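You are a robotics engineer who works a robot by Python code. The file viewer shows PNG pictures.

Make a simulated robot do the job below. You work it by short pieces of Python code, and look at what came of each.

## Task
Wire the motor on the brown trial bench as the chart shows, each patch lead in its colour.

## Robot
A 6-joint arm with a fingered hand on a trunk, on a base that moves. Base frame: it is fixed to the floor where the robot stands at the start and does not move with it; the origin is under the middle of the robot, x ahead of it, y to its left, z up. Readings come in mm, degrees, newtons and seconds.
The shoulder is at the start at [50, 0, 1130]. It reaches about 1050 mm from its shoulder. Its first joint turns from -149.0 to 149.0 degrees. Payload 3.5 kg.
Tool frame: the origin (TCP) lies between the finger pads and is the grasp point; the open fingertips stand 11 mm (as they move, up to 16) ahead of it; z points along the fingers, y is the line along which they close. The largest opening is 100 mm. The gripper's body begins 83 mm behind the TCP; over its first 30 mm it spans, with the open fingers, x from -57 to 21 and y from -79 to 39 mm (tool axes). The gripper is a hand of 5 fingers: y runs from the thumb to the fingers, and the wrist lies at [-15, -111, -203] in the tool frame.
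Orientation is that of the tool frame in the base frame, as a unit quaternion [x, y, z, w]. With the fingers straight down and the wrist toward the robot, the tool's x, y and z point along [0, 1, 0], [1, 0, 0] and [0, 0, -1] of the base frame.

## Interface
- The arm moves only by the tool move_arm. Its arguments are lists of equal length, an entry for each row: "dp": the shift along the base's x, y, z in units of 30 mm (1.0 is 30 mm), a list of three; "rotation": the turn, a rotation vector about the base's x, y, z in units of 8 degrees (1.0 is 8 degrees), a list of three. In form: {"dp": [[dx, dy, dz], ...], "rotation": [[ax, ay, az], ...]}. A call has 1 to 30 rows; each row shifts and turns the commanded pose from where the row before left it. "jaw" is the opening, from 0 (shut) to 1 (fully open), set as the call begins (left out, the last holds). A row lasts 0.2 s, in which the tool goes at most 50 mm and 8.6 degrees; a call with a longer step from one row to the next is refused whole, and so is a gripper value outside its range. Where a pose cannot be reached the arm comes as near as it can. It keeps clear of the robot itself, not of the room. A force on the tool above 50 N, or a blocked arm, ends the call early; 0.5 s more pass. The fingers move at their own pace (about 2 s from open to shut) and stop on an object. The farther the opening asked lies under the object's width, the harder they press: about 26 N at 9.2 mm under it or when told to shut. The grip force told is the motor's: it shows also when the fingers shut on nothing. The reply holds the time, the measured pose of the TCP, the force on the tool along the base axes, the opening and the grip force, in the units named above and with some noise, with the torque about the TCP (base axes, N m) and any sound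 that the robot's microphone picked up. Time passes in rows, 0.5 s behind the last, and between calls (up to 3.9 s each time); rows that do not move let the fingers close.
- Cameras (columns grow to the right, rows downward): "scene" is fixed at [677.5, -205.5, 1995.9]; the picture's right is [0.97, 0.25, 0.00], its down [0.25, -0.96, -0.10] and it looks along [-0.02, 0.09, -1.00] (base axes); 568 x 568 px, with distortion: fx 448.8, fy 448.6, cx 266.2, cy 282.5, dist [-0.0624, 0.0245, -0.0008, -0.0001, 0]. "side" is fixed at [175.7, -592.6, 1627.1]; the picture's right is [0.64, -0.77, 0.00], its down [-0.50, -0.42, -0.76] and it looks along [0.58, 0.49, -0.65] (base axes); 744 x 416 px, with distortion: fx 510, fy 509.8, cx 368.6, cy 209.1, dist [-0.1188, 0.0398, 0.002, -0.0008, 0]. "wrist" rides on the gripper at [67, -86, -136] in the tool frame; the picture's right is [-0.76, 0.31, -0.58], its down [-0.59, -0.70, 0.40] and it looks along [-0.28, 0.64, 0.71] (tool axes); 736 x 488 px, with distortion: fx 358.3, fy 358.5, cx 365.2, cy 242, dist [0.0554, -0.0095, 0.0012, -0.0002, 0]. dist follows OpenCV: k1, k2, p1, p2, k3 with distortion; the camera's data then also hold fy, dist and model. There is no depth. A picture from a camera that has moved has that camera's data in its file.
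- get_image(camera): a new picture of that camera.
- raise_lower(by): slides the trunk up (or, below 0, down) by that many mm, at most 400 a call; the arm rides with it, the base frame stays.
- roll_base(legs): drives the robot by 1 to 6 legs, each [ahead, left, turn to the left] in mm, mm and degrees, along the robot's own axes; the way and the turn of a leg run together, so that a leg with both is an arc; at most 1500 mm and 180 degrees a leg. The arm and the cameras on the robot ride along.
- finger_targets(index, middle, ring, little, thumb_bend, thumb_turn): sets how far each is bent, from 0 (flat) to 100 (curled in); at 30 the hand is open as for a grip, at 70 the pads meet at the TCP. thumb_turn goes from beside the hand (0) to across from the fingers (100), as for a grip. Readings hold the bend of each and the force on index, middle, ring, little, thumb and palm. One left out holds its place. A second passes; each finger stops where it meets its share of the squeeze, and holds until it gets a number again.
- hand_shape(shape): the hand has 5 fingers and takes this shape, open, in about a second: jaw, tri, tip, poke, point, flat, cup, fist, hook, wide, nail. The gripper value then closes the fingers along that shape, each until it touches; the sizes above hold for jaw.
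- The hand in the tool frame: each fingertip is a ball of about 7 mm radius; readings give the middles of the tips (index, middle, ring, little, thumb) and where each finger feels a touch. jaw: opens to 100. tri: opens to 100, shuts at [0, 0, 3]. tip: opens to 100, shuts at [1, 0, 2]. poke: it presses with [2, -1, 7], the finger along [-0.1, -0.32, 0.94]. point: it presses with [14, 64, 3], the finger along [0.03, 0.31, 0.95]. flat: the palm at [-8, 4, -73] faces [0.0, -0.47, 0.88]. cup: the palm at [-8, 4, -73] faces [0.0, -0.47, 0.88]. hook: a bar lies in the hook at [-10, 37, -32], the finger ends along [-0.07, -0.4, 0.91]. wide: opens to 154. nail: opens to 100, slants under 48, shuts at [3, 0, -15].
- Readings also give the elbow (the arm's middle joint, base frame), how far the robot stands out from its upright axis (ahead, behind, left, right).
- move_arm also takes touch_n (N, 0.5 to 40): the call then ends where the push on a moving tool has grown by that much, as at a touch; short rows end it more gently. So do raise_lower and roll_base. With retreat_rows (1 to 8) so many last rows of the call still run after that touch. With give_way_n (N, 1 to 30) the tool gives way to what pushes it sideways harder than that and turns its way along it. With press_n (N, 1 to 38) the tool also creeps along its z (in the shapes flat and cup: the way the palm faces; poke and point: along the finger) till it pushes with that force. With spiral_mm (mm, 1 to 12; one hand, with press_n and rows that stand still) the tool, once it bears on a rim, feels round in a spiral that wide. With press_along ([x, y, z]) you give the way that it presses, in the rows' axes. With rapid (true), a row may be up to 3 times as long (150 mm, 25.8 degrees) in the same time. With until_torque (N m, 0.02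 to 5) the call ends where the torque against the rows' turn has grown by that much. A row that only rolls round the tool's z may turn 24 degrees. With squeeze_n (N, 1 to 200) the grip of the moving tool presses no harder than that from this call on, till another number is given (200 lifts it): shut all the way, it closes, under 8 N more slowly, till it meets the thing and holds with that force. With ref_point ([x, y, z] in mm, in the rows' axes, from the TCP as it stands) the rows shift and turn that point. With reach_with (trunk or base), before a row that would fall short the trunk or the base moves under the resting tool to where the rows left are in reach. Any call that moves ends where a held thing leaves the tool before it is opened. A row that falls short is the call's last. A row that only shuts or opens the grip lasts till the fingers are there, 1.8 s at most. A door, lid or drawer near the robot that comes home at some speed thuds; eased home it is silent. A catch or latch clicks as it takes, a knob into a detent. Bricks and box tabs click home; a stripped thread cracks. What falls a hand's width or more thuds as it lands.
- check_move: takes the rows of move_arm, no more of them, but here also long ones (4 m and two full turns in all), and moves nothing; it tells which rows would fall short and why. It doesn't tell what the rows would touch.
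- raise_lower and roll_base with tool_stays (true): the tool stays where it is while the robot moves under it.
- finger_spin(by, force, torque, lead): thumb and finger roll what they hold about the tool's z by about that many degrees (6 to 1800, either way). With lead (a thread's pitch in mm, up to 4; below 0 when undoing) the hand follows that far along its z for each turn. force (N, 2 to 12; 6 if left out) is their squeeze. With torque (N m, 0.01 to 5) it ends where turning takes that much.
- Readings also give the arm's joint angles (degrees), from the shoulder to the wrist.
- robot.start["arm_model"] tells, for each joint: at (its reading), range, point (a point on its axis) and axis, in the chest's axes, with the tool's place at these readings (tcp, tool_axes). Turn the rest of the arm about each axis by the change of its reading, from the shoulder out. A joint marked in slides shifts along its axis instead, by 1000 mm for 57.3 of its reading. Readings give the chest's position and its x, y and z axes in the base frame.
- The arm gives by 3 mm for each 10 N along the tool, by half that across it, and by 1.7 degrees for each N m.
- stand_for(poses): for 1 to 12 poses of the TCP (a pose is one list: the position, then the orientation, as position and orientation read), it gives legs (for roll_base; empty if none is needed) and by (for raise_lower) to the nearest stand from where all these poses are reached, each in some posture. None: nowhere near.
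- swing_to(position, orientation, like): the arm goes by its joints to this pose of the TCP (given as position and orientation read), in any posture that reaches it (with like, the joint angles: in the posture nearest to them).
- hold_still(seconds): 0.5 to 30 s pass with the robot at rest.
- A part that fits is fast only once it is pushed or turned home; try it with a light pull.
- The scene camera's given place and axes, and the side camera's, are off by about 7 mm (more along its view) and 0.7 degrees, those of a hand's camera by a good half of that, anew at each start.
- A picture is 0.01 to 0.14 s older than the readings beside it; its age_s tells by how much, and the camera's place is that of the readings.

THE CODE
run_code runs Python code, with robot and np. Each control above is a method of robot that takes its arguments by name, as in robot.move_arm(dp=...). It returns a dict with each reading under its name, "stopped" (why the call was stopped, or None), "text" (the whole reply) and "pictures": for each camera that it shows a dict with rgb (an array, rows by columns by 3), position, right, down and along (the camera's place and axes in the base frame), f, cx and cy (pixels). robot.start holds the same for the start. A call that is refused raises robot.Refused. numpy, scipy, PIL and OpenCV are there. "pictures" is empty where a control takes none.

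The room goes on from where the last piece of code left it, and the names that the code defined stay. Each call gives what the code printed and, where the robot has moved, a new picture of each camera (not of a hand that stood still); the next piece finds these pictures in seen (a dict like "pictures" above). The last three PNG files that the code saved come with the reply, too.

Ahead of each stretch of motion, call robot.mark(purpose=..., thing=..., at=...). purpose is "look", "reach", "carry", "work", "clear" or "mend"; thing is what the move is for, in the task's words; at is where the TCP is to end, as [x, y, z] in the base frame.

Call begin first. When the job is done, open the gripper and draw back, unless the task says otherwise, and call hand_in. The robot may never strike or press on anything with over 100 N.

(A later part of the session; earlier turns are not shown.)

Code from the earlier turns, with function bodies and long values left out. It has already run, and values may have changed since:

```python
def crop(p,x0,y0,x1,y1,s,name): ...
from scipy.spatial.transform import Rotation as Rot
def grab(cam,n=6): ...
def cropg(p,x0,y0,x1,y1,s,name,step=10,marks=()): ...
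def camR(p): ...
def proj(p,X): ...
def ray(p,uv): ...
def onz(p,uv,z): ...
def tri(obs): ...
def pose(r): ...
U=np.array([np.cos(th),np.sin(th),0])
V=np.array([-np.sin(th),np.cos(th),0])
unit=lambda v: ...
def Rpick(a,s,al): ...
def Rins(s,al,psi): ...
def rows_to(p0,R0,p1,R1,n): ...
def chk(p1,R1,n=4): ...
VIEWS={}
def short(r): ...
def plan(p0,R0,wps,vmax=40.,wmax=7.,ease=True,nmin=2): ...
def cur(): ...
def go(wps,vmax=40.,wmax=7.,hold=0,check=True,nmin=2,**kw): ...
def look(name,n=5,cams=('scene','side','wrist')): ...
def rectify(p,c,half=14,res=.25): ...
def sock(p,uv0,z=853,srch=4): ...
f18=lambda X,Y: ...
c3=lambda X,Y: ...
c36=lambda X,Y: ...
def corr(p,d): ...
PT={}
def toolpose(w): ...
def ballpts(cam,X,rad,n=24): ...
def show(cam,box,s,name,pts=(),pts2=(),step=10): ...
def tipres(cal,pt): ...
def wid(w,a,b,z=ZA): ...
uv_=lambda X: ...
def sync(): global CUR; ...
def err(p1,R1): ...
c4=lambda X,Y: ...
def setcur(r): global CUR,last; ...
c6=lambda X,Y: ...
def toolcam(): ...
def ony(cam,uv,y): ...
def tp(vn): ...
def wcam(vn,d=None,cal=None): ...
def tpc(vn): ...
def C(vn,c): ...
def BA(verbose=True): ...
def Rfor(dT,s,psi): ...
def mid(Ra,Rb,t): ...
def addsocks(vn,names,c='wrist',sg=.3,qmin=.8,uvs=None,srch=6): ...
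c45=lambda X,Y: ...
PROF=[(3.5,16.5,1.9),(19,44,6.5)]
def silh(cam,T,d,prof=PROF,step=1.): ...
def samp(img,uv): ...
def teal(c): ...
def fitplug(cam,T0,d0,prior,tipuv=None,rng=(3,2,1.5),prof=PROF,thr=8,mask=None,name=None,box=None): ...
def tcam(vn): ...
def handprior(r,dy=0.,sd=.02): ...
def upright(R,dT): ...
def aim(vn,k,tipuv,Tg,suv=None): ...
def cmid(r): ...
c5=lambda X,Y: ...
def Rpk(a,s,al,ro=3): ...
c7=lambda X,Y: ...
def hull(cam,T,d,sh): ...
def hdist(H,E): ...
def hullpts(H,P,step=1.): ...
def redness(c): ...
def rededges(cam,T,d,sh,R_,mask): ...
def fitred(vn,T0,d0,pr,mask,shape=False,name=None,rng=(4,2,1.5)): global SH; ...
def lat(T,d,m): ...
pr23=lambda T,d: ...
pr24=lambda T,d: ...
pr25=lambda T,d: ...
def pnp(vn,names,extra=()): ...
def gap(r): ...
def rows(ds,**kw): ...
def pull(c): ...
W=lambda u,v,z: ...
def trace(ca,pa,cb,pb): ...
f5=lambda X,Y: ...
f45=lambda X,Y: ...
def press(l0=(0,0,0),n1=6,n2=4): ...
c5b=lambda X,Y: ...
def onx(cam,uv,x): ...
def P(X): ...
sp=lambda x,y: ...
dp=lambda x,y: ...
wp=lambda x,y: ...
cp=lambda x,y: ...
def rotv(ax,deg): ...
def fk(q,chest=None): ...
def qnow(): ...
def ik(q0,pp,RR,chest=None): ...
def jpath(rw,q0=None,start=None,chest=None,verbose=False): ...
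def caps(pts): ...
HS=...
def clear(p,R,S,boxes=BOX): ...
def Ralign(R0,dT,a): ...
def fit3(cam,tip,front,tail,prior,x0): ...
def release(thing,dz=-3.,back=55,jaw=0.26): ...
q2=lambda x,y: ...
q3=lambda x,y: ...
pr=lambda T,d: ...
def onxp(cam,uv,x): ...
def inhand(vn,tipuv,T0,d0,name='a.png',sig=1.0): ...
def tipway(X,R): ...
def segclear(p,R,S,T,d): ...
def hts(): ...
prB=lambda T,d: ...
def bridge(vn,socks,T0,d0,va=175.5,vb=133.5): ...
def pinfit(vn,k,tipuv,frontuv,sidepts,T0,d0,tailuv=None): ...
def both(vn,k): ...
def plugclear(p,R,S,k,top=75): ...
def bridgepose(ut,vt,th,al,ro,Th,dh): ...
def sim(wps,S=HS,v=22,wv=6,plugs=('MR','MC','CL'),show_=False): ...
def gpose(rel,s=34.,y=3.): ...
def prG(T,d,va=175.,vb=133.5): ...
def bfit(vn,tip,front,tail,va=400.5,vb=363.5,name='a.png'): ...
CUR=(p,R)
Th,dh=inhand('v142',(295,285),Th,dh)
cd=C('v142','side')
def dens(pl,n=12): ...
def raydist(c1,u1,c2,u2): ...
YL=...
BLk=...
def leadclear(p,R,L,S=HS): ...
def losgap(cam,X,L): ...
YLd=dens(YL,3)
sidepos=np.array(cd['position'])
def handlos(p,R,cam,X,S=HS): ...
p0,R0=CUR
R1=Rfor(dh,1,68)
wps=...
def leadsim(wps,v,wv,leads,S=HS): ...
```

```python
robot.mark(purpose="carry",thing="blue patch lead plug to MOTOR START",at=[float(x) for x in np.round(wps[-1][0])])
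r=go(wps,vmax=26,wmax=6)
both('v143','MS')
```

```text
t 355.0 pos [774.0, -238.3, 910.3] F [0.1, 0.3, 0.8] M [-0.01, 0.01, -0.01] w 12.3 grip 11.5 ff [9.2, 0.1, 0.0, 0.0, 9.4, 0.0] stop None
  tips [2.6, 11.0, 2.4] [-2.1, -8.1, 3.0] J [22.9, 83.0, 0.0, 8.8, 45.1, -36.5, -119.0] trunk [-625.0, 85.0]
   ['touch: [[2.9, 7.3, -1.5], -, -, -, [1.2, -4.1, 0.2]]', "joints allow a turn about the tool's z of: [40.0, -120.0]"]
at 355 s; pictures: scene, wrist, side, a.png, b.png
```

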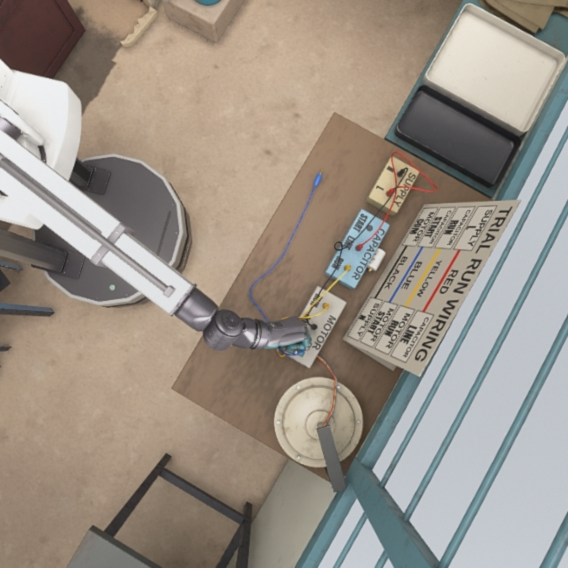

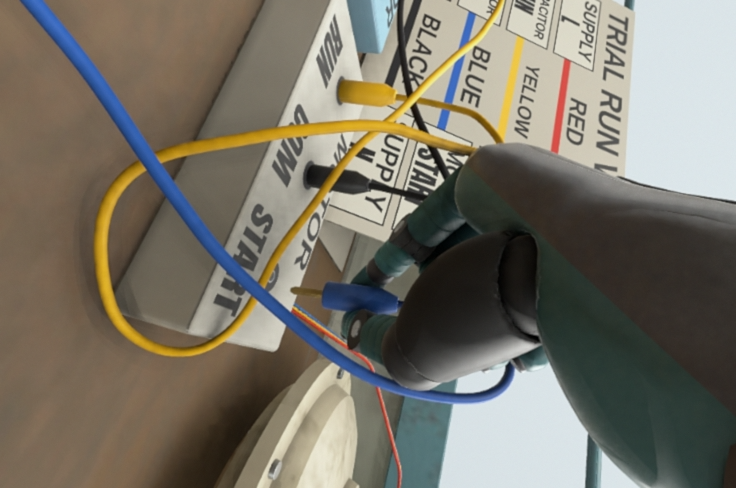

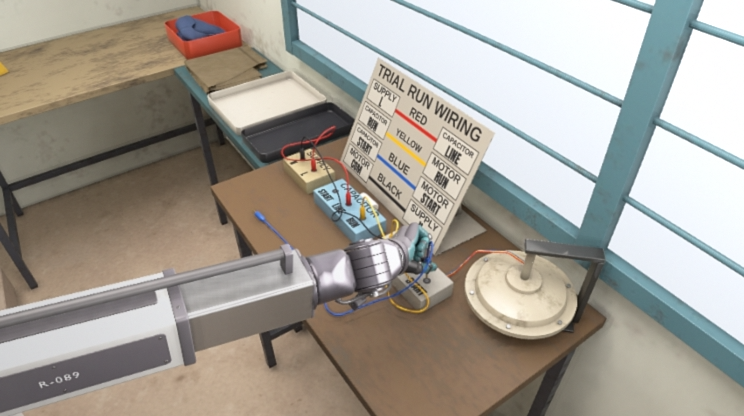

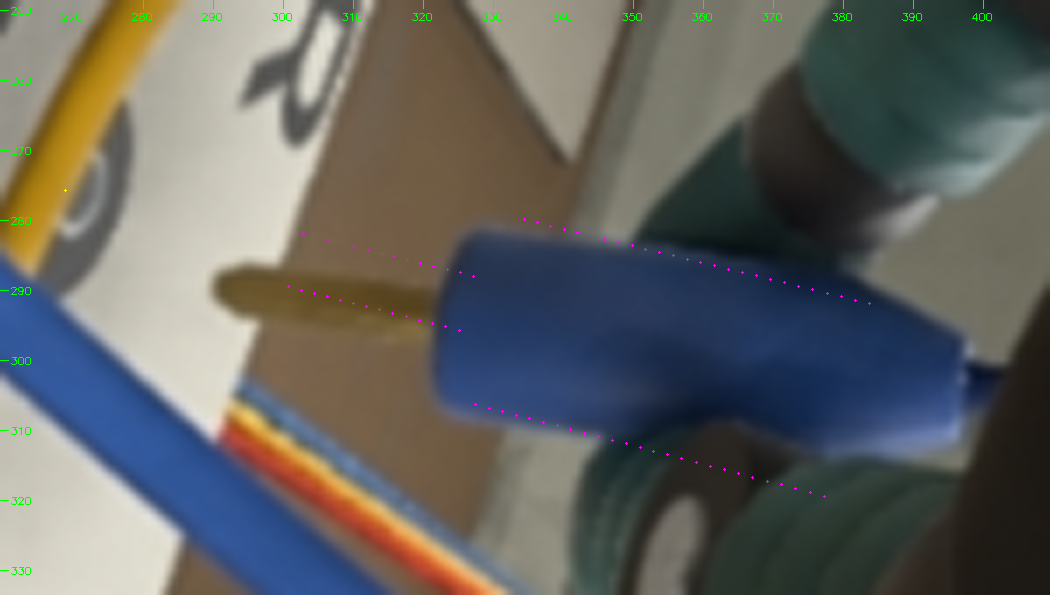

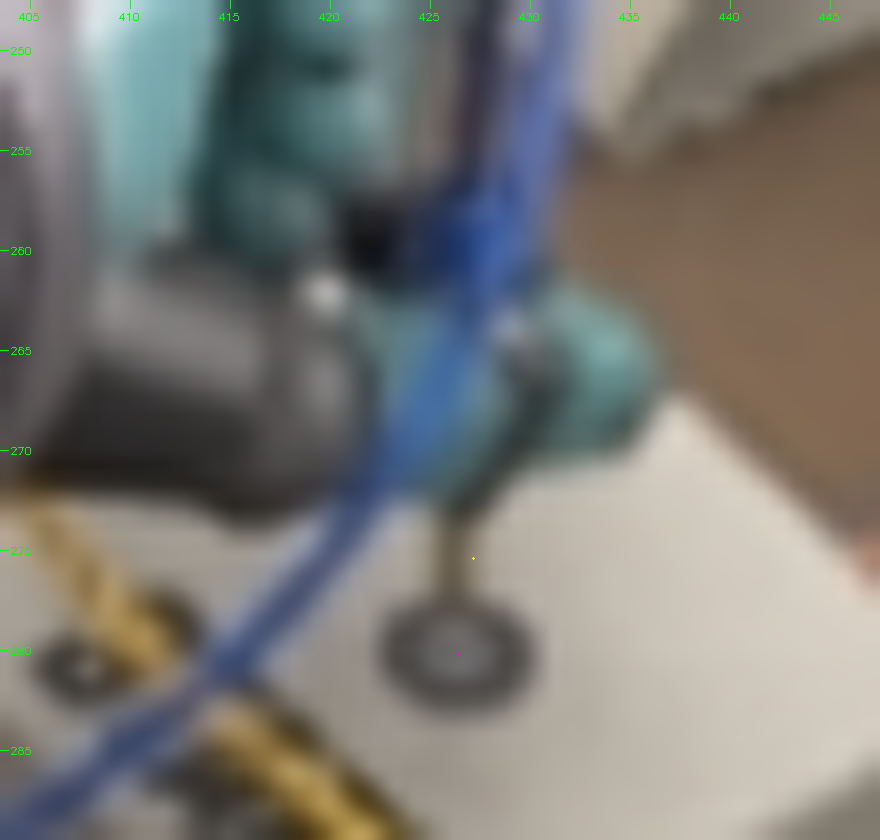

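```python
import dis
def brief(f):
    out=[]
    for i in dis.get_instructions(f):
        if i.opname in('RESUME','PRECALL','PUSH_NULL','CACHE','COPY_FREE_VARS','MAKE_CELL'): continue
        if i.starts_line: out.append('\n')
        if i.opname.startswith('LOAD') : out.append(str(i.argrepr).replace('NULL + ','').replace('NULL|self + ','.'))
        elif i.opname.startswith('STORE'): out.append('->'+str(i.argrepr))
        elif i.opname.startswith('CALL'): out.append('call%s'%i.arg)
        elif i.opname=='BINARY_OP': out.append(i.argrepr)
        elif i.opname=='BINARY_SUBSCR': out.append('[]')
        elif i.opname=='KW_NAMES': out.append('kw'+str(f.__code__.co_consts[i.arg]))
        else: out.append(i.opname.lower()[:9]+(str(i.arg) if i.arg is not None else ''))
    return ' '.join(out)
print(brief(pinfit))
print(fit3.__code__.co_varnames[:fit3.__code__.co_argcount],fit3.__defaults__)
print(brief(fit3))
for c in fit3.__code__.co_consts:
    if hasattr(c,'co_code'):
        class F: pass
        import types
        out=[]
        for i in dis.get_instructions(c):
            if i.starts_line: out.append('\n')
            if i.opname.startswith('LOAD') : out.append(str(i.argrepr).replace('NULL + ',''))
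            elif i.opname.startswith('STORE'): out.append('->'+str(i.argrepr))
            elif i.opname.startswith('CALL'): out.append('call%s'%i.arg)
            elif i.opname=='BINARY_OP': out.append(i.argrepr)
            elif i.opname=='BINARY_SUBSCR': out.append('[]')
        print('SUB',c.co_name,' '.join(out))
```

```text
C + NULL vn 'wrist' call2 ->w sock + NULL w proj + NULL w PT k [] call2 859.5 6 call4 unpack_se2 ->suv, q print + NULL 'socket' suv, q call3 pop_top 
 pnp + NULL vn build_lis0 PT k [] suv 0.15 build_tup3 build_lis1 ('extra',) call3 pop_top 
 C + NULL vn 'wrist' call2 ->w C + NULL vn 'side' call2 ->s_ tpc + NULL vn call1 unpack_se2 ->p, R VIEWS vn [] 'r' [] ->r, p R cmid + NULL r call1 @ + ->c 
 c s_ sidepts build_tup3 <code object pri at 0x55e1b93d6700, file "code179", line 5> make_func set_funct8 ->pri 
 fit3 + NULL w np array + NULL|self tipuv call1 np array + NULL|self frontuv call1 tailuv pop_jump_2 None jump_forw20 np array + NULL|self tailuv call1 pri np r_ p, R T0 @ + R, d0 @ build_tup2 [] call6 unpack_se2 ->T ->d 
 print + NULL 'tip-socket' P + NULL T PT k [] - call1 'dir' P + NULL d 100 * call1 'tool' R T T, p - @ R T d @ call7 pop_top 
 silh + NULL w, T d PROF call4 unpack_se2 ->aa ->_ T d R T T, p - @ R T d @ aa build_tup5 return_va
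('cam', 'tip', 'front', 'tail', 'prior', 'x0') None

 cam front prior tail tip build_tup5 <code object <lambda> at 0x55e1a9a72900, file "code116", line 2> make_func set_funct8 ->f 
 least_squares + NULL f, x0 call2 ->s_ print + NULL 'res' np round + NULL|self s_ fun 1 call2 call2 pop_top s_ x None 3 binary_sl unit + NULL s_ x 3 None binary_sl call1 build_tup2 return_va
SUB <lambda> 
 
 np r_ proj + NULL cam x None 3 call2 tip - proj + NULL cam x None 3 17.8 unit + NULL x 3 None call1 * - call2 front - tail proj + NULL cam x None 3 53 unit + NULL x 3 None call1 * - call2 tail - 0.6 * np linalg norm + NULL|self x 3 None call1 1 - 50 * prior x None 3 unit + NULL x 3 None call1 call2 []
at 355 s; pictures: none, as the robot has not moved
```

```python
print(brief(sock)[:2500])
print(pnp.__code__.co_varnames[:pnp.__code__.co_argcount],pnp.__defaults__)
w=C('v143','wrist')
th=np.linspace(0,2*np.pi,36,endpoint=False)
circ=lambda c,r_:[proj(w,c+r_*np.array([np.cos(t),np.sin(t),0])) for t in th]
show(w,(250,250,310,305),18,'a.png',pts=circ(PT['MS'],8),pts2=circ(PT['MS'],4),step=5)
```

```text
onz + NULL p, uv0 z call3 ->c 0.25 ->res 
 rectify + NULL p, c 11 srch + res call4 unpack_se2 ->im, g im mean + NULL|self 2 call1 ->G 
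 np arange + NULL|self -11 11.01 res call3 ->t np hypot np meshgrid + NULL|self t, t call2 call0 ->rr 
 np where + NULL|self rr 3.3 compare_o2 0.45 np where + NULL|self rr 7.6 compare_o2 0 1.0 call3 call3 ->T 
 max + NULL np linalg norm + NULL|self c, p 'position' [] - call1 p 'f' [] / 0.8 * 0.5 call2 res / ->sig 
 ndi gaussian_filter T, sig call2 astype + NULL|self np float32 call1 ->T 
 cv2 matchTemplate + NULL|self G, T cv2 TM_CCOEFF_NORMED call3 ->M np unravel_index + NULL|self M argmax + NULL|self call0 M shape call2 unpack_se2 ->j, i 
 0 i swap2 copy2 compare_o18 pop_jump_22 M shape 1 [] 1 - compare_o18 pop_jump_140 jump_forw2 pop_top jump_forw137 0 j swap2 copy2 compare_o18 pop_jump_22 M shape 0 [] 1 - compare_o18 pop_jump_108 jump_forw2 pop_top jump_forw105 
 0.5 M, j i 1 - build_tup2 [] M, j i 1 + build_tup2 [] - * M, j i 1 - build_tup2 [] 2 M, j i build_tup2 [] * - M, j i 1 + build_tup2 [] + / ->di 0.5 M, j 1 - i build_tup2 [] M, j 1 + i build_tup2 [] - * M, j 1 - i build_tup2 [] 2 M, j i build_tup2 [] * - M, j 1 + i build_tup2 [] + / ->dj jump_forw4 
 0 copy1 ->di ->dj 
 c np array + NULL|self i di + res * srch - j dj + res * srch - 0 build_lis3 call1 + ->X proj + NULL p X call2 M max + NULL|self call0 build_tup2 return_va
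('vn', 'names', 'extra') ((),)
at 355 s; pictures: a.png
```

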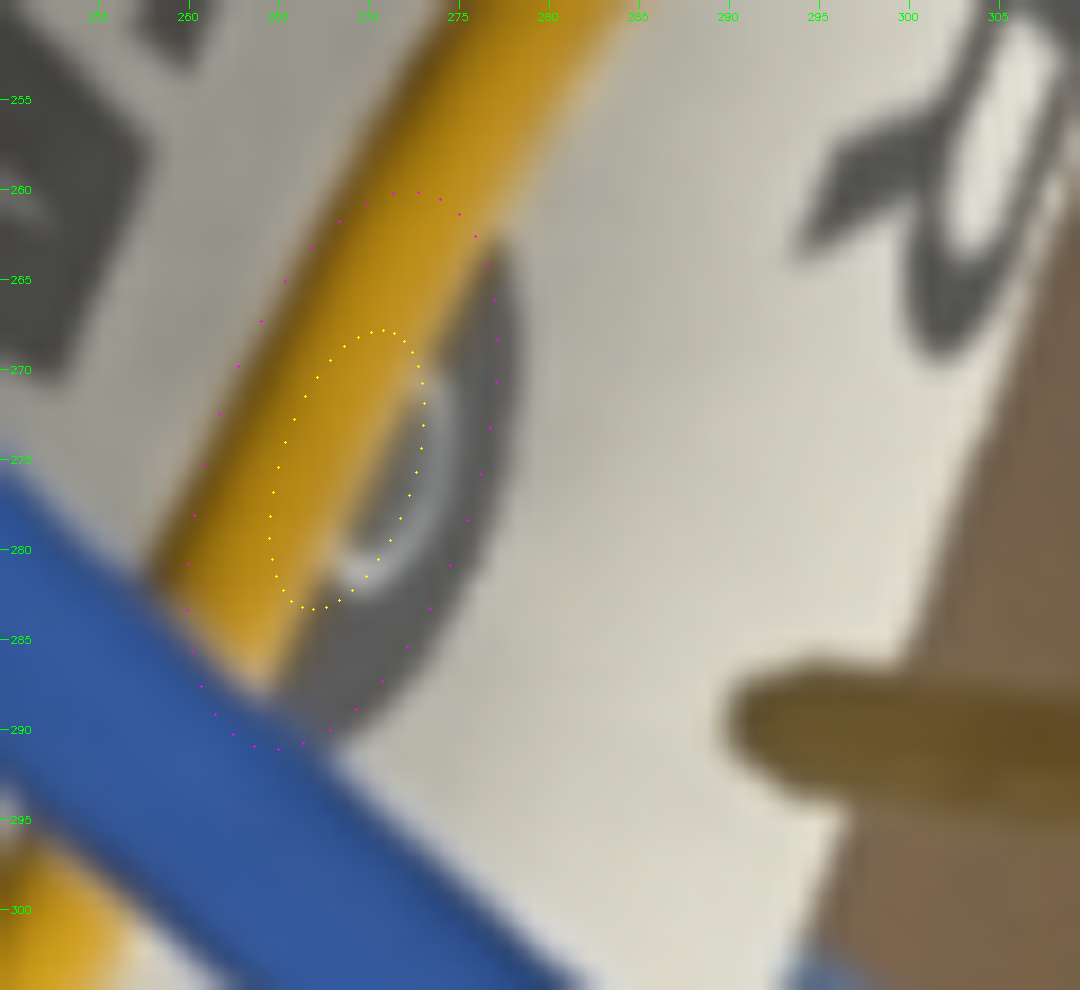

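```python
sock0=sock
def pinfit_m(vn,k,suv,*a,**kw):
    global sock
    sock=lambda *x,**y:(np.array(suv,float),1.0)
    try: return pinfit(vn,k,*a,**kw)
    finally: sock=sock0
suv=proj(w,PT['MS'])+[1.9,-0.1]
T,d,Th1,dh1,aa=pinfit_m('v143','MS',suv,(290.0,289.6),(323.6,293.3),[((426.1,275.5),0.25)],Th,dh,tailuv=(399,303.5))
w=C('v143','wrist')
show(w,(260,255,410,330),7,'a.png',pts=aa,pts2=circ(PT['MS'],7.8))
print(Th,dh,Th1,dh1)
```

```text
socket [270.75 275.48] 1.0
pose fix [-0.53 -0.21 -0.7  -0.01  0.03  0.  ]
res [-1.6 -0.7  1.5  0.4  0.1  0.2 -0.  -0.7  0.4 -0.9  0. ]
tip-socket [-6.8 -5.3 14.7] dir [-12.7 -13.9 -98.2] tool [30.98 -3.79 19.28] [ 0.8  -0.17  0.58]
[28.46  2.17 22.42] [0.77 0.   0.64] [30.98 -3.79 19.28] [ 0.8  -0.17  0.58]
at 355 s; pictures: a.png
```

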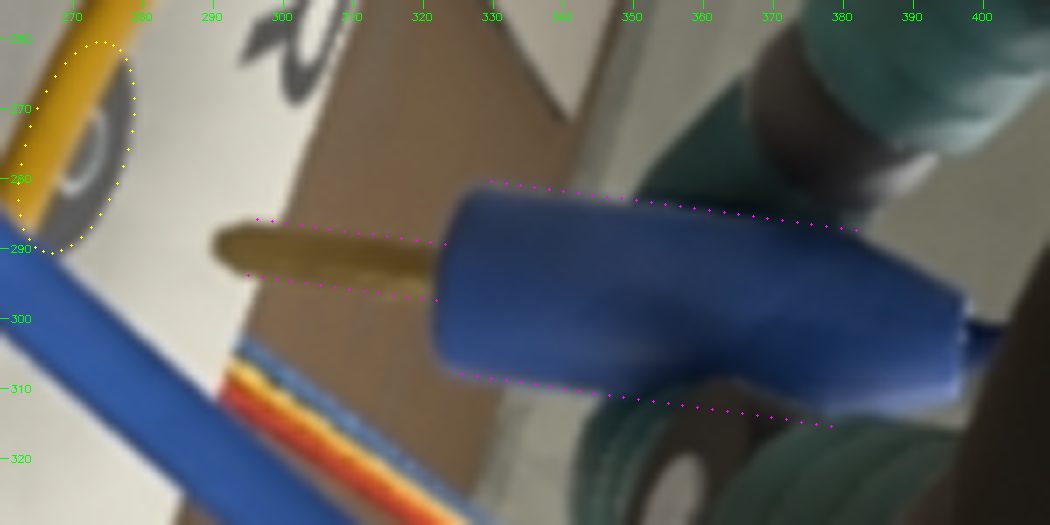

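```python
Th,dh=Th1,dh1
p,R=CUR
R2=upright(R,dh)
# keep the picture-based offset between arm readings and socket
pv,Rv=tpc('v143')
off=pv-p
print('off',off, 'turn',np.degrees(Rot.from_matrix(R2@R.T).magnitude()), P(R2[:,2]))
p2=tipway(PT['MS']+[0,0,3.5],R2)[0]-off
print('clear',leadclear(p2-[0,0,21],R2,BLk),leadclear(p2-[0,0,21],R2,YL),clear(p2-[0,0,21],R2,HS,('motor',)) if False else '')
robot.mark(purpose="carry",thing="blue patch lead plug to MOTOR START",at=[float(x) for x in np.round(p2)])
r=go([(p2,R2)],vmax=5,wmax=3.2,hold=1)
both('v144','MS')
```

```text
off [-0.54 -0.21 -0.71] turn 10.809141363037403 [ 0.8 -0.2 -0.6]
clear 19.889728596702817 -2.4470794742080972 
t 357.1 pos [776.5, -237.8, 900.5] F [-0.4, 0.0, -0.6] M [0.0, -0.02, 0.02] w 13.7 grip 10.8 ff [8.4, 0.0, 0.0, 0.1, 8.3, 0.1] stop None
  tips [3.1, 9.8, 1.4] [-1.5, -6.2, 1.9] J [24.6, 79.0, 0.0, 8.5, 68.3, -33.5, -136.5] trunk [-625.0, 85.0]
   ['touch: [[3.8, 7.2, -4.8], -, -, -, [1.0, -4.3, -4.4]]', "joints allow a turn about the tool's z of: [30.0, -120.0]"]
at 357 s; pictures: scene, wrist, side, a.png, b.png
```

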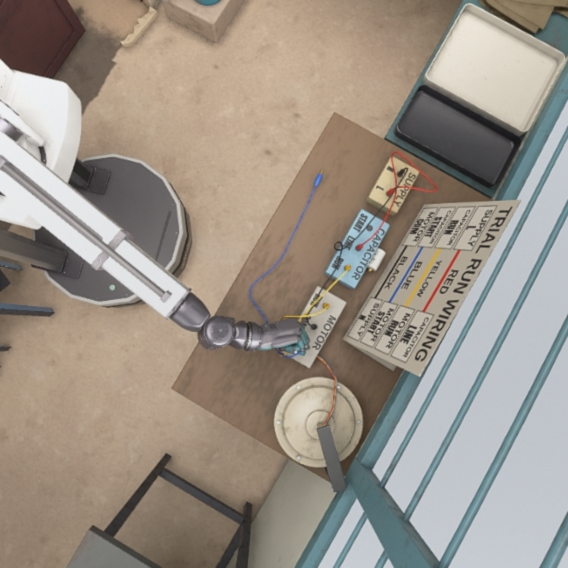

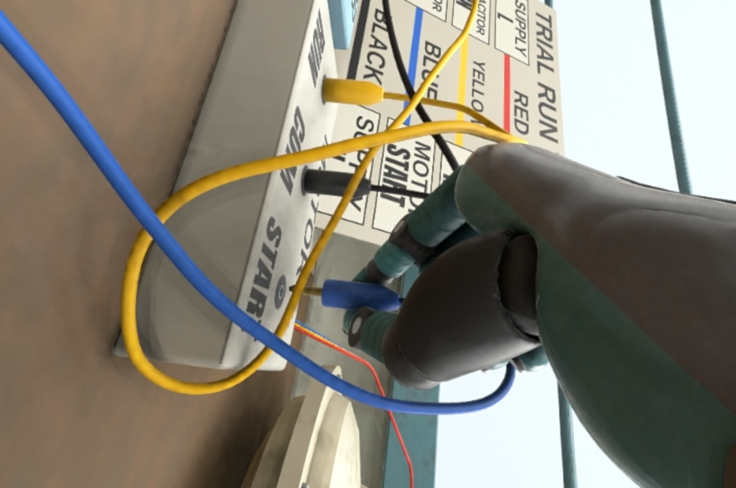

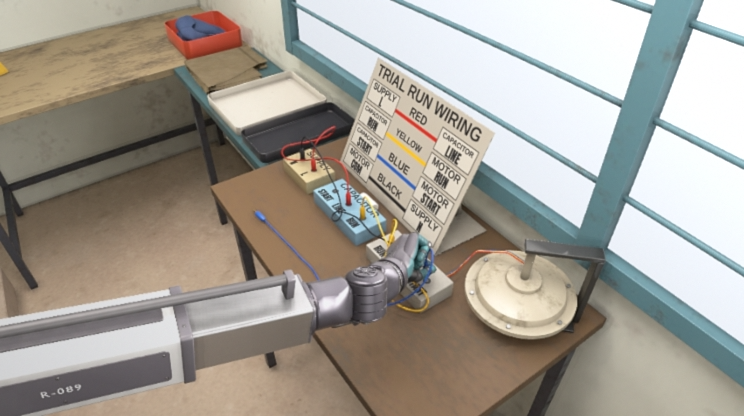

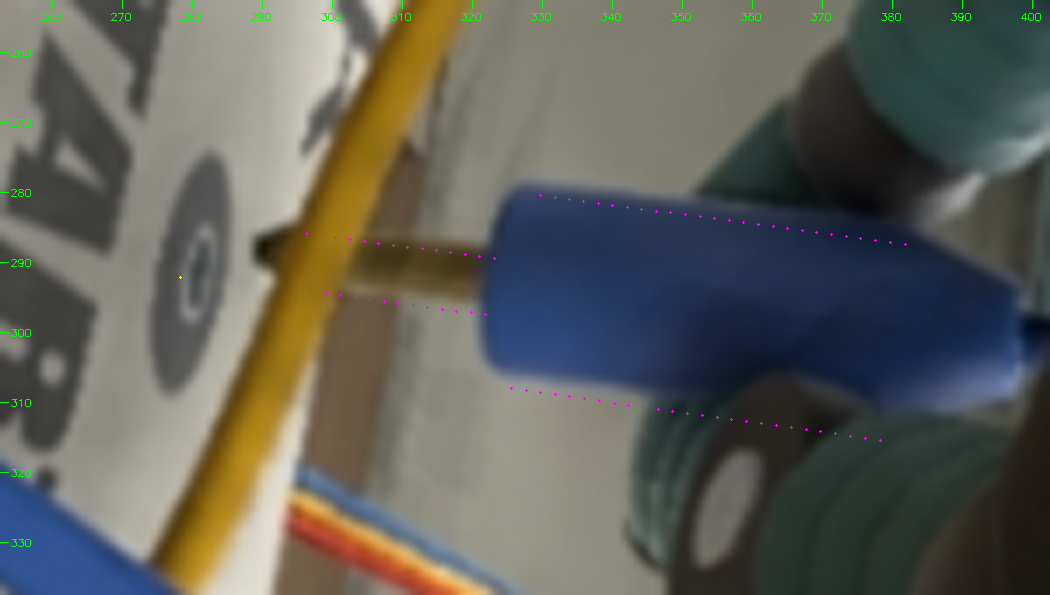

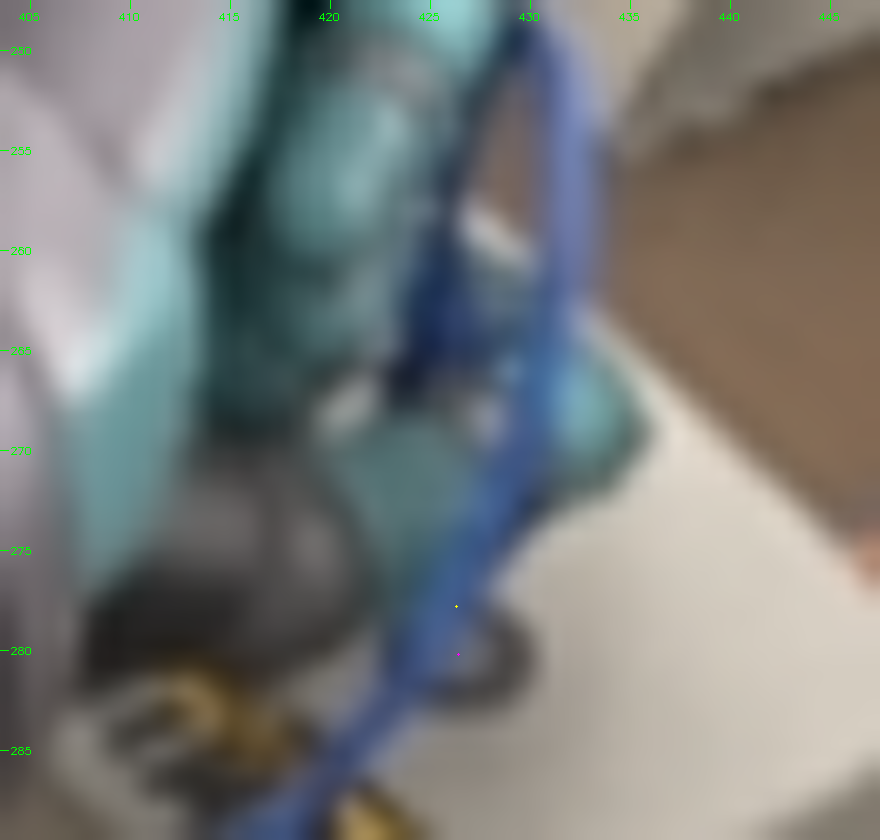

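```python
_=look('v145')
rr=VIEWS['v145']['r']; print(rr['clock'],rr['touch'],rr['fingertips'][0],rr['fingertips'][4],rr['finger forces'])
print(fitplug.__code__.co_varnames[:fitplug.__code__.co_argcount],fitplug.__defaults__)
print(brief(fitplug))
w=C('v145','wrist')
show(w,(260,255,410,330),7,'a.png',pts2=circ(PT['MS'],7.8))
```

```text
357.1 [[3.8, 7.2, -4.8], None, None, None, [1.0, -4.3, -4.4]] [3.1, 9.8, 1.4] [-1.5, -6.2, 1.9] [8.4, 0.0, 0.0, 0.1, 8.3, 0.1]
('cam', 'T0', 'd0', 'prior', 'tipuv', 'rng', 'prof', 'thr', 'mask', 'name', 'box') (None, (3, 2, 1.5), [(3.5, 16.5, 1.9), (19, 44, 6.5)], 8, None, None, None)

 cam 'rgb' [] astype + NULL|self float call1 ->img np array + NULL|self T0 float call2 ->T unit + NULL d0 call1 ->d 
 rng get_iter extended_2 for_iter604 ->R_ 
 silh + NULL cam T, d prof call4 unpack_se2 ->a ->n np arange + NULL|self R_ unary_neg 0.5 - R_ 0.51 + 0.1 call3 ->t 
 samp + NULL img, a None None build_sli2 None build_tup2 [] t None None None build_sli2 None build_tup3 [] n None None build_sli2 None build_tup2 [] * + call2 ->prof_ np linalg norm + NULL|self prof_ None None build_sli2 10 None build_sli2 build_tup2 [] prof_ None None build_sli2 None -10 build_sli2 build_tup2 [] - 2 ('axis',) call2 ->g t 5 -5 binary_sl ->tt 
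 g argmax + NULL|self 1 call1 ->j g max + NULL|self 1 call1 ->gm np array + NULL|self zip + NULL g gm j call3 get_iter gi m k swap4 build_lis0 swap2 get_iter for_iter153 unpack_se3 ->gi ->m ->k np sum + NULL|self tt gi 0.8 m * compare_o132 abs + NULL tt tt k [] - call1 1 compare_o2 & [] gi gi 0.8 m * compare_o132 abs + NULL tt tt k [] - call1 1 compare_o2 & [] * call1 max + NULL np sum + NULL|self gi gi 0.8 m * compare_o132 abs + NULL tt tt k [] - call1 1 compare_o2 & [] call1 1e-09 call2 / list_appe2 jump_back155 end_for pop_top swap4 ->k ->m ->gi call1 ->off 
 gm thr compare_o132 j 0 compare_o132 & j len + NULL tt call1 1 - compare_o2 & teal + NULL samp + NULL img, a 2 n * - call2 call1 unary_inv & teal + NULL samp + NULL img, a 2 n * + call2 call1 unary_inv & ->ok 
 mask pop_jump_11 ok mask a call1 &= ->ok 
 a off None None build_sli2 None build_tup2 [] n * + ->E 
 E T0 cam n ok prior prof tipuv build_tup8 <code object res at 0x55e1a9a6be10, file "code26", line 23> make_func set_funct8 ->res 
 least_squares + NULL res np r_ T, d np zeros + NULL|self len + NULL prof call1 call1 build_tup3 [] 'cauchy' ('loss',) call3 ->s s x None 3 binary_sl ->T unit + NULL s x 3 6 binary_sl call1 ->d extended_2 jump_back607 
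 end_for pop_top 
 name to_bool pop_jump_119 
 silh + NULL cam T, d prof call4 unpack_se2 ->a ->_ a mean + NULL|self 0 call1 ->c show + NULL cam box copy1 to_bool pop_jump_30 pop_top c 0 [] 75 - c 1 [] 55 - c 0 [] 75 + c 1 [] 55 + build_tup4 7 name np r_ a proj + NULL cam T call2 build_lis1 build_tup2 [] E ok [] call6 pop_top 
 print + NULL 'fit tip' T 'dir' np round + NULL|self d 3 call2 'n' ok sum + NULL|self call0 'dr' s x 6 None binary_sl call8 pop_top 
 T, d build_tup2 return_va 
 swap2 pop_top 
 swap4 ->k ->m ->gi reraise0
at 357 s; pictures: a.png
```

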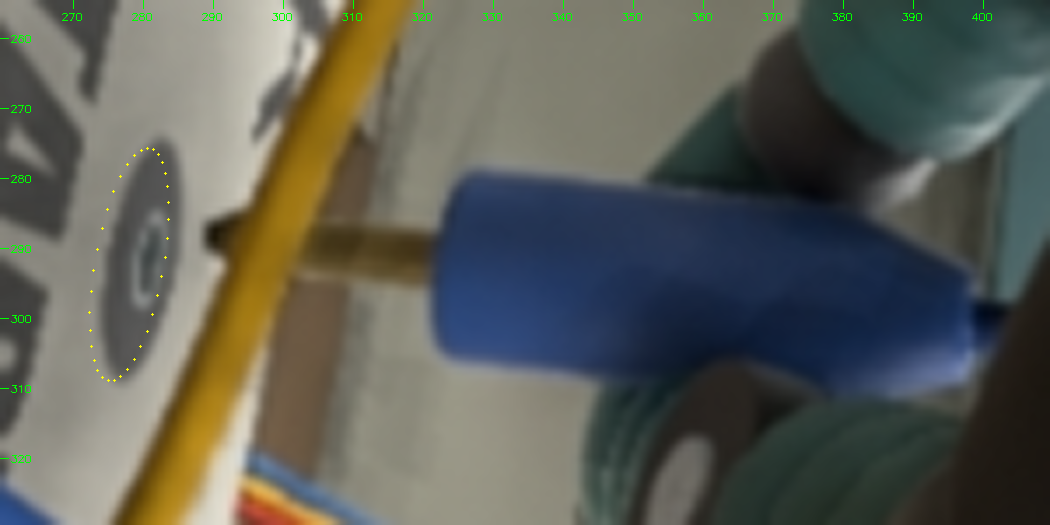

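```python
def edge(img,p0,dirv,rng=4,ch=None):
    t=np.arange(-rng,rng+.01,.05); dv=np.array(dirv,float); dv/=np.linalg.norm(dv)
    nv=np.array([-dv[1],dv[0]])
    pr_=np.mean([samp(img,np.array(p0)+k*nv+t[:,None]*dv) for k in (-1,-.5,0,.5,1)],0)
    g=np.linalg.norm(pr_[20:]-pr_[:-20],axis=1); tt=t[10:-10]; j=g.argmax(); m=(g>0.7*g[j])&(abs(tt-tt[j])<1.5)
    return np.array(p0)+dv*np.sum(tt[m]*g[m])/g[m].sum()
M={}
for vn,tip,fr,ta,yt,yb in (('v143',(290,289.6),(321.5,298),(397.5,300),282,308.5),('v145',(289,288.2),(321.3,297),(398.5,297),279.5,306.5)):
    img=C(vn,'wrist')['rgb'].astype(float)
    e=[edge(img,tip,(1,0.1)),edge(img,fr,(1,0.1)),edge(img,ta,(1,0.1))]
    top=np.array([edge(img,(x,yt+(x-335)*0.09),(0,1),3) for x in range(331,349,2)])
    bot=np.array([edge(img,(x,yb+(x-335)*0.09),(0,1),3) for x in range(328,344,2)])
    a=np.polyfit(top[:,0]-336,top[:,1],1); b=np.polyfit(bot[:,0]-336,bot[:,1],1)
    print(vn,np.round(e,2).tolist(),'top',a,'bot',b,'width',b[1]-a[1],'len',np.linalg.norm(e[2]-e[0]))
tc=tcam('v145') if tcam.__code__.co_argcount==1 else None
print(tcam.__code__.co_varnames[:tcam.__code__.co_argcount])
```

```text
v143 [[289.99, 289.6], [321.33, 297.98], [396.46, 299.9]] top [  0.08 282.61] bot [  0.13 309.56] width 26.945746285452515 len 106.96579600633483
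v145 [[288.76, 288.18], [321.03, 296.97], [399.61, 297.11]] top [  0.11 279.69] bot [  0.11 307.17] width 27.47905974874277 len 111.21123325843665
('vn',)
at 357 s; pictures: none, as the robot has not moved
```

```python
camT=np.array([67,-86,-136.])
tc=tcam('v145'); tc0=tcam('v143')
print(np.round(tc['position'],1), proj(tc0,Th), proj(tc0,Th-23*dh), proj(tc0,Th-53*dh))
def shifted(X,dpx,dd):
    u=proj(tc0,X)+dpx
    rv=ray(tc,u); rv=rv[1] if isinstance(rv,tuple) else rv
    rv=rv/np.linalg.norm(rv)
    return np.array(tc['position'])+rv*(np.linalg.norm(X-np.array(tc0['position']))-dd)
Tn=shifted(Th,np.array([-1.2,-1.5]),3.4)
Bn=shifted(Th-24*dh,np.array([0.0,-2.65]),3.4)
dn=unit(Tn-Bn)
print('new',Tn,dn,'pinch',Tn-34.5*dn)
w=C('v145','wrist')
suv,q=sock(w,proj(w,PT['MS']),859.5,6); print('sock',suv,q)
pnp('v145',[],extra=[(PT['MS'],np.array([280.4,291.5]),0.15)])
pv,Rv=tpc('v145')
print('off',pv-CUR[0])
T=pv+Rv@Tn; print('tip-socket',P(T-PT['MS']),'dir',P(Rv@dn*100))
w=C('v145','wrist')
a_,_=silh(w,T,Rv@dn,PROF)
show(w,(260,255,410,330),7,'a.png',pts=a_,pts2=circ(PT['MS'],8.1))
```

```text
[  65.6  -86.5 -133.1] [288.43 288.85] [335.91 295.2 ] [399.17 303.87]
new [32.49 -5.07 16.37] [ 0.79 -0.19  0.59] pinch [ 5.26  1.38 -3.82]
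sock [279.86 291.41] 0.88976413
pose fix [-0.41 -0.35 -0.88 -0.02  0.01  0.  ]
off [-0.41 -0.4  -0.88]
tip-socket [-2.5  1.9  3.5] dir [   0.2   -1.8 -100. ]
at 357 s; pictures: a.png
```

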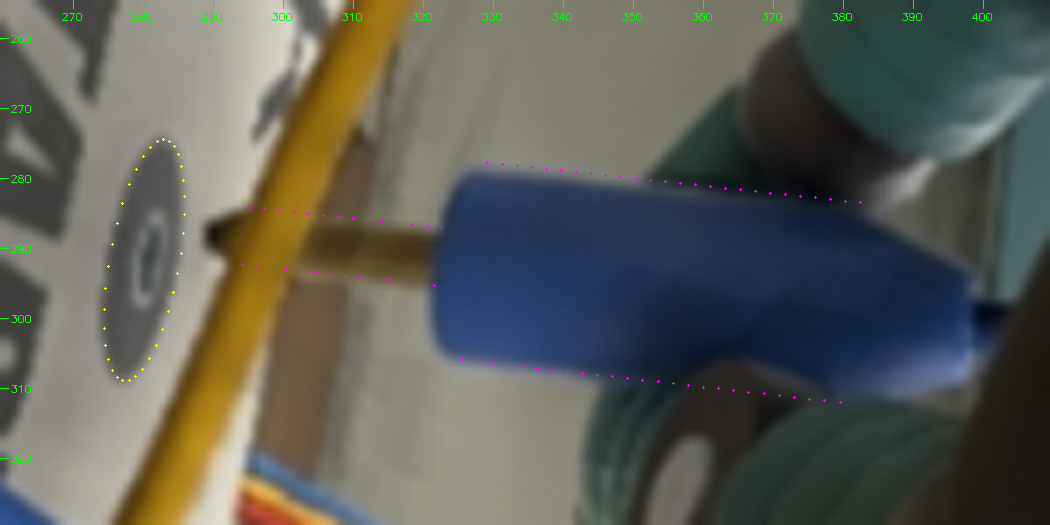

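```python
Th,dh=Tn,dn
e=2.3*U-1.7*V
robot.mark(purpose="work",thing="blue patch lead plug into MOTOR START",at=[float(x) for x in np.round(CUR[0]+e-[0,0,21])])
z0=CUR[0][2]
r=rows([e+[0,0,-0.6]]+[[0,0,-2.5]]*4,touch_n=3)
print('went down',z0-CUR[0][2])
both('v146','MS')
```

```text
t 358.8 pos [780.2, -239.7, 893.0] F [0.1, 0.3, -0.5] M [-0.01, -0.01, 0.0] w 5.0 grip 14.5 ff [12.6, 0.0, 0.0, 0.1, 12.1, 0.0] stop stopped in row 5: the force on the tool changed by as much as was asked; the commanded pose now lies on the row's line, as far along as the tool got
  tips [2.0, 6.8, 2.4] [-1.3, -4.0, 1.2] J [24.7, 78.5, 0.0, 8.7, 69.0, -33.4, -137.3] trunk [-625.0, 85.0]
   ['touch: [[2.4, 5.5, -6.2], -, -, -, [0.7, -4.1, -5.8]]', "joints allow a turn about the tool's z of: [40.0, -120.0]", "stopped in row 5: the force on the tool changed by as much as was asked; the commanded pose now lies on the row's line, as far along as the tool got"]
went down 6.539817413909759
at 359 s; pictures: scene, wrist, side, a.png, b.png
```

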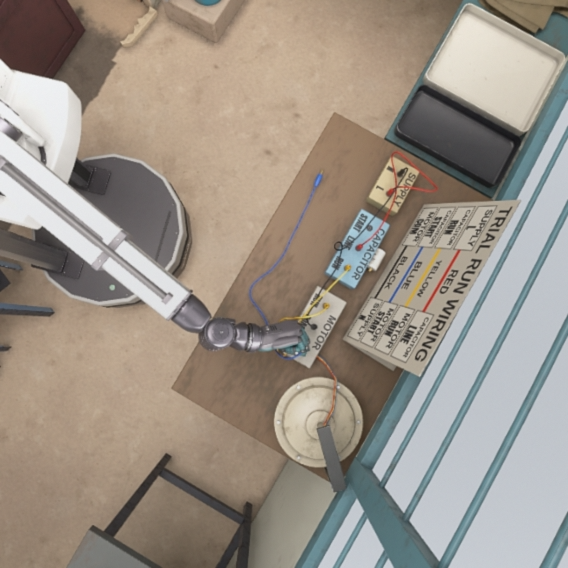

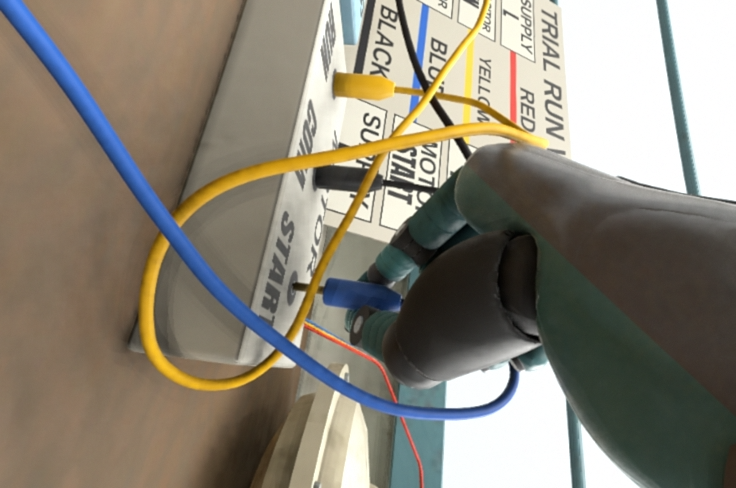

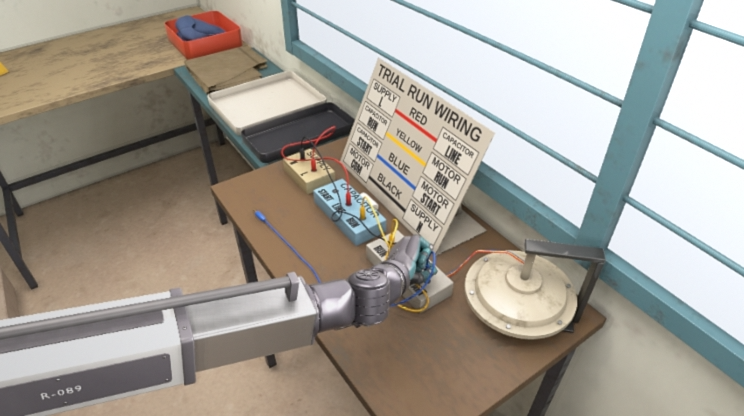

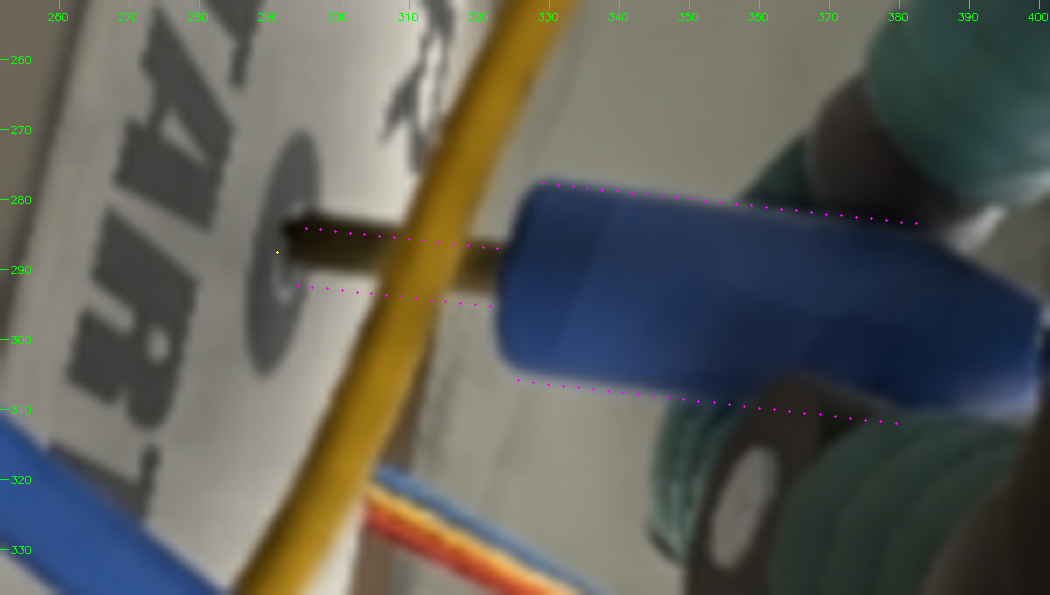

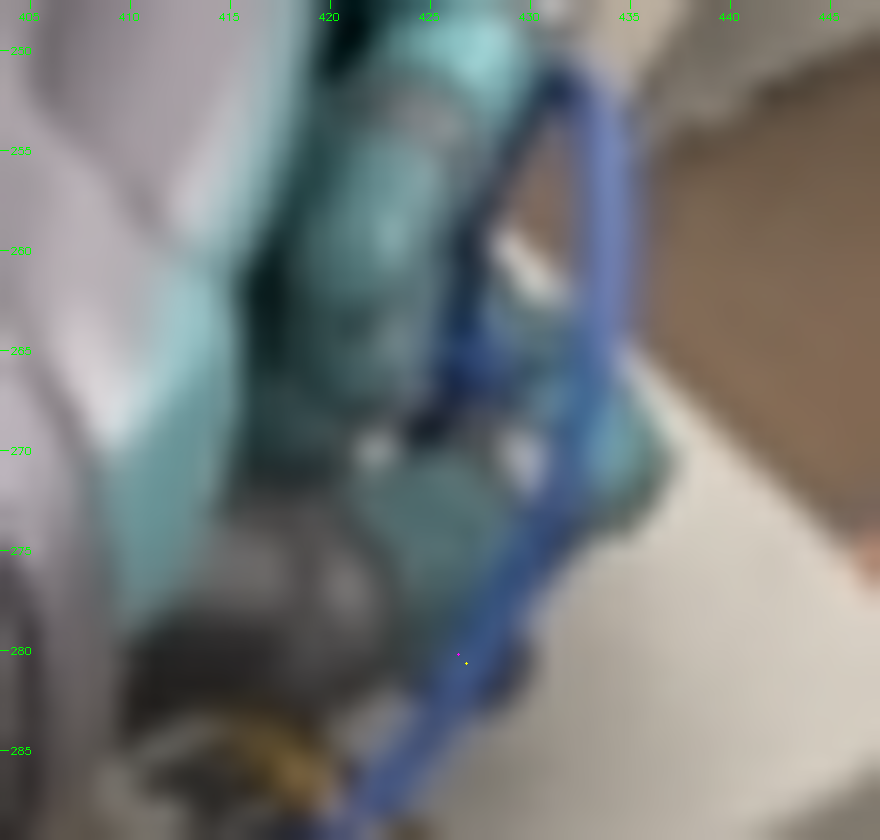

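```python
w=C('v146','wrist')
im=w['rgb'][268:308,280:330].astype(float)
im=np.clip((im/255)**0.6*300,0,255).astype(np.uint8)
w2=dict(w); w2['rgb']=np.clip((w['rgb']/255.)**0.6*290,0,255).astype(np.uint8)
show(w2,(280,268,330,308),22,'a.png',step=5)
w5=dict(C('v145','wrist')); w5['rgb']=np.clip((w5['rgb']/255.)**0.6*290,0,255).astype(np.uint8)
show(w5,(270,271,320,311),22,'b.png',step=5)
for vn,tip,fr,ta,yt,yb in (('v146',(292,285.5),(322.5,297),(400,297),278,306),):
    img=C(vn,'wrist')['rgb'].astype(float)
    e=[edge(img,tip,(1,0.1),2),edge(img,fr,(1,0.1)),edge(img,ta,(1,0.1))]
    top=np.array([edge(img,(x,yt+(x-335)*0.11),(0,1),3) for x in range(333,353,2)])
    bot=np.array([edge(img,(x,yb+(x-335)*0.11),(0,1),3) for x in range(330,346,2)])
    a=np.polyfit(top[:,0]-338,top[:,1],1); b=np.polyfit(bot[:,0]-338,bot[:,1],1)
    print(vn,np.round(e,2).tolist(),'top',a,'bot',b,'width',b[1]-a[1],'len',np.linalg.norm(e[2]-e[0]))
```

```text
v146 [[292.31, 285.53], [322.17, 296.97], [400.1, 297.01]] top [  0.14 278.47] bot [  0.14 306.46] width 27.9904846371914 len 108.4002103460064
at 359 s; pictures: a.png, b.png
```

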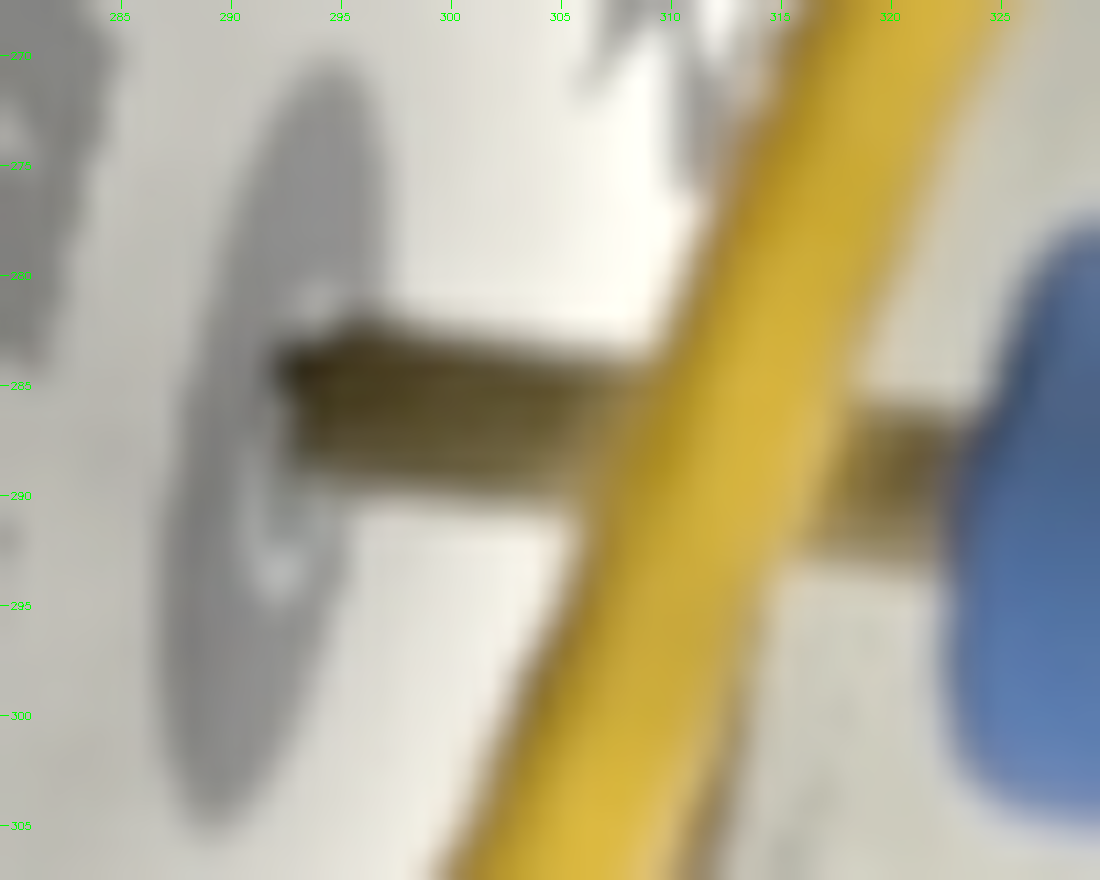

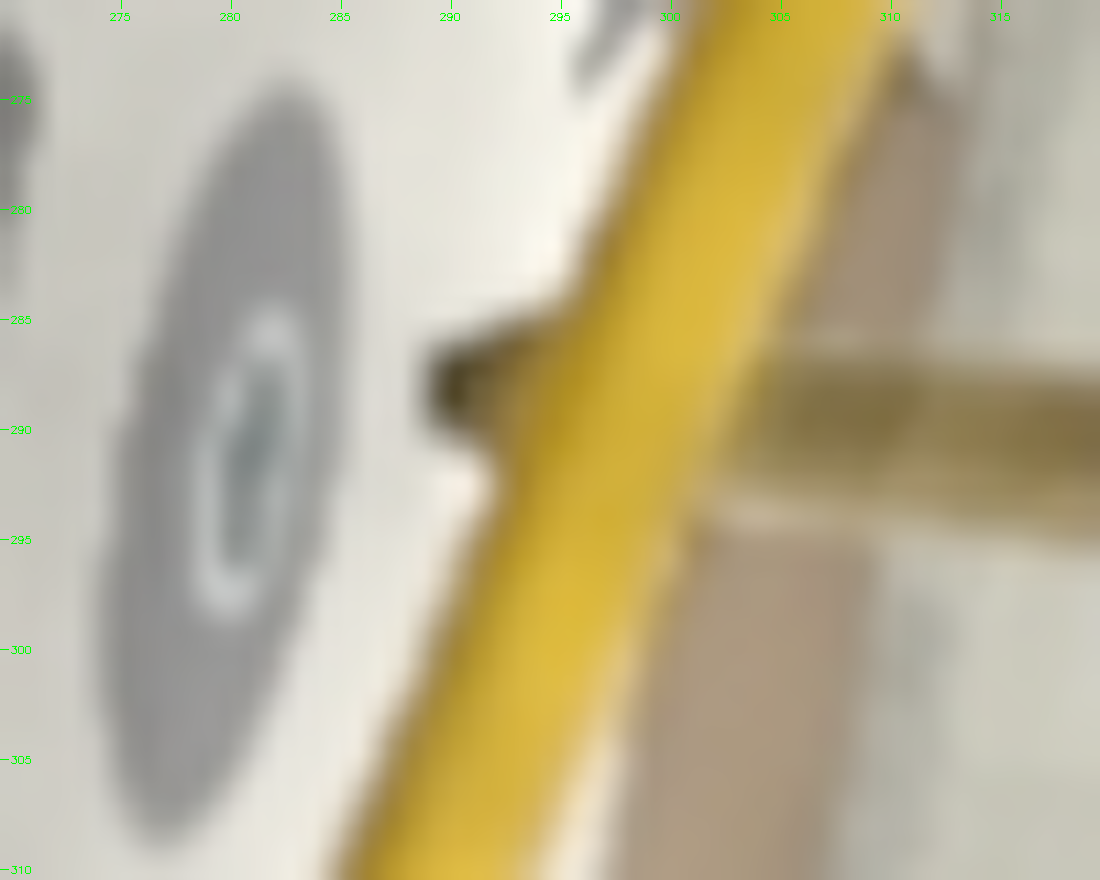

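```python
los=PT['MS']-np.array(w['position']); los[2]=0; los=unit(los); rt=np.cross(los,[0,0,1.])
print(P(los),P(rt))
e=2.8*los+0.8*rt
z0=CUR[0][2]
r=rows([e*0.7+[0,0,0.2],e*0.3+[0,0,-1.0]]+[[0,0,-2.2]]*4,touch_n=4)
print('went down',z0-CUR[0][2])
both('v147','MS')
```

```text
[1.  0.2 0. ] [ 0.2 -1.   0. ]
t 360.6 pos [780.9, -242.0, 887.1] F [1.2, 1.0, -0.3] M [-0.01, 0.0, 0.0] w 0.1 grip 18.0 ff [17.6, 0.0, 0.1, 0.1, 16.2, 0.1] stop stopped in row 6: the force on the tool changed by as much as was asked; the commanded pose now lies on the row's line, as far along as the tool got
  tips [2.0, 6.8, 2.4] [-1.8, -4.2, 2.1] J [24.7, 78.1, 0.0, 8.9, 69.6, -33.3, -138.0] trunk [-625.0, 85.0]
   ['touch: [[2.4, 4.7, -7.8], -, -, -, [0.6, -5.0, -5.1]]', "joints allow a turn about the tool's z of: [40.0, -120.0]", "stopped in row 6: the force on the tool changed by as much as was asked; the commanded pose now lies on the row's line, as far along as the tool got"]
went down 5.631679009263507
at 361 s; pictures: scene, wrist, side, a.png, b.png
```

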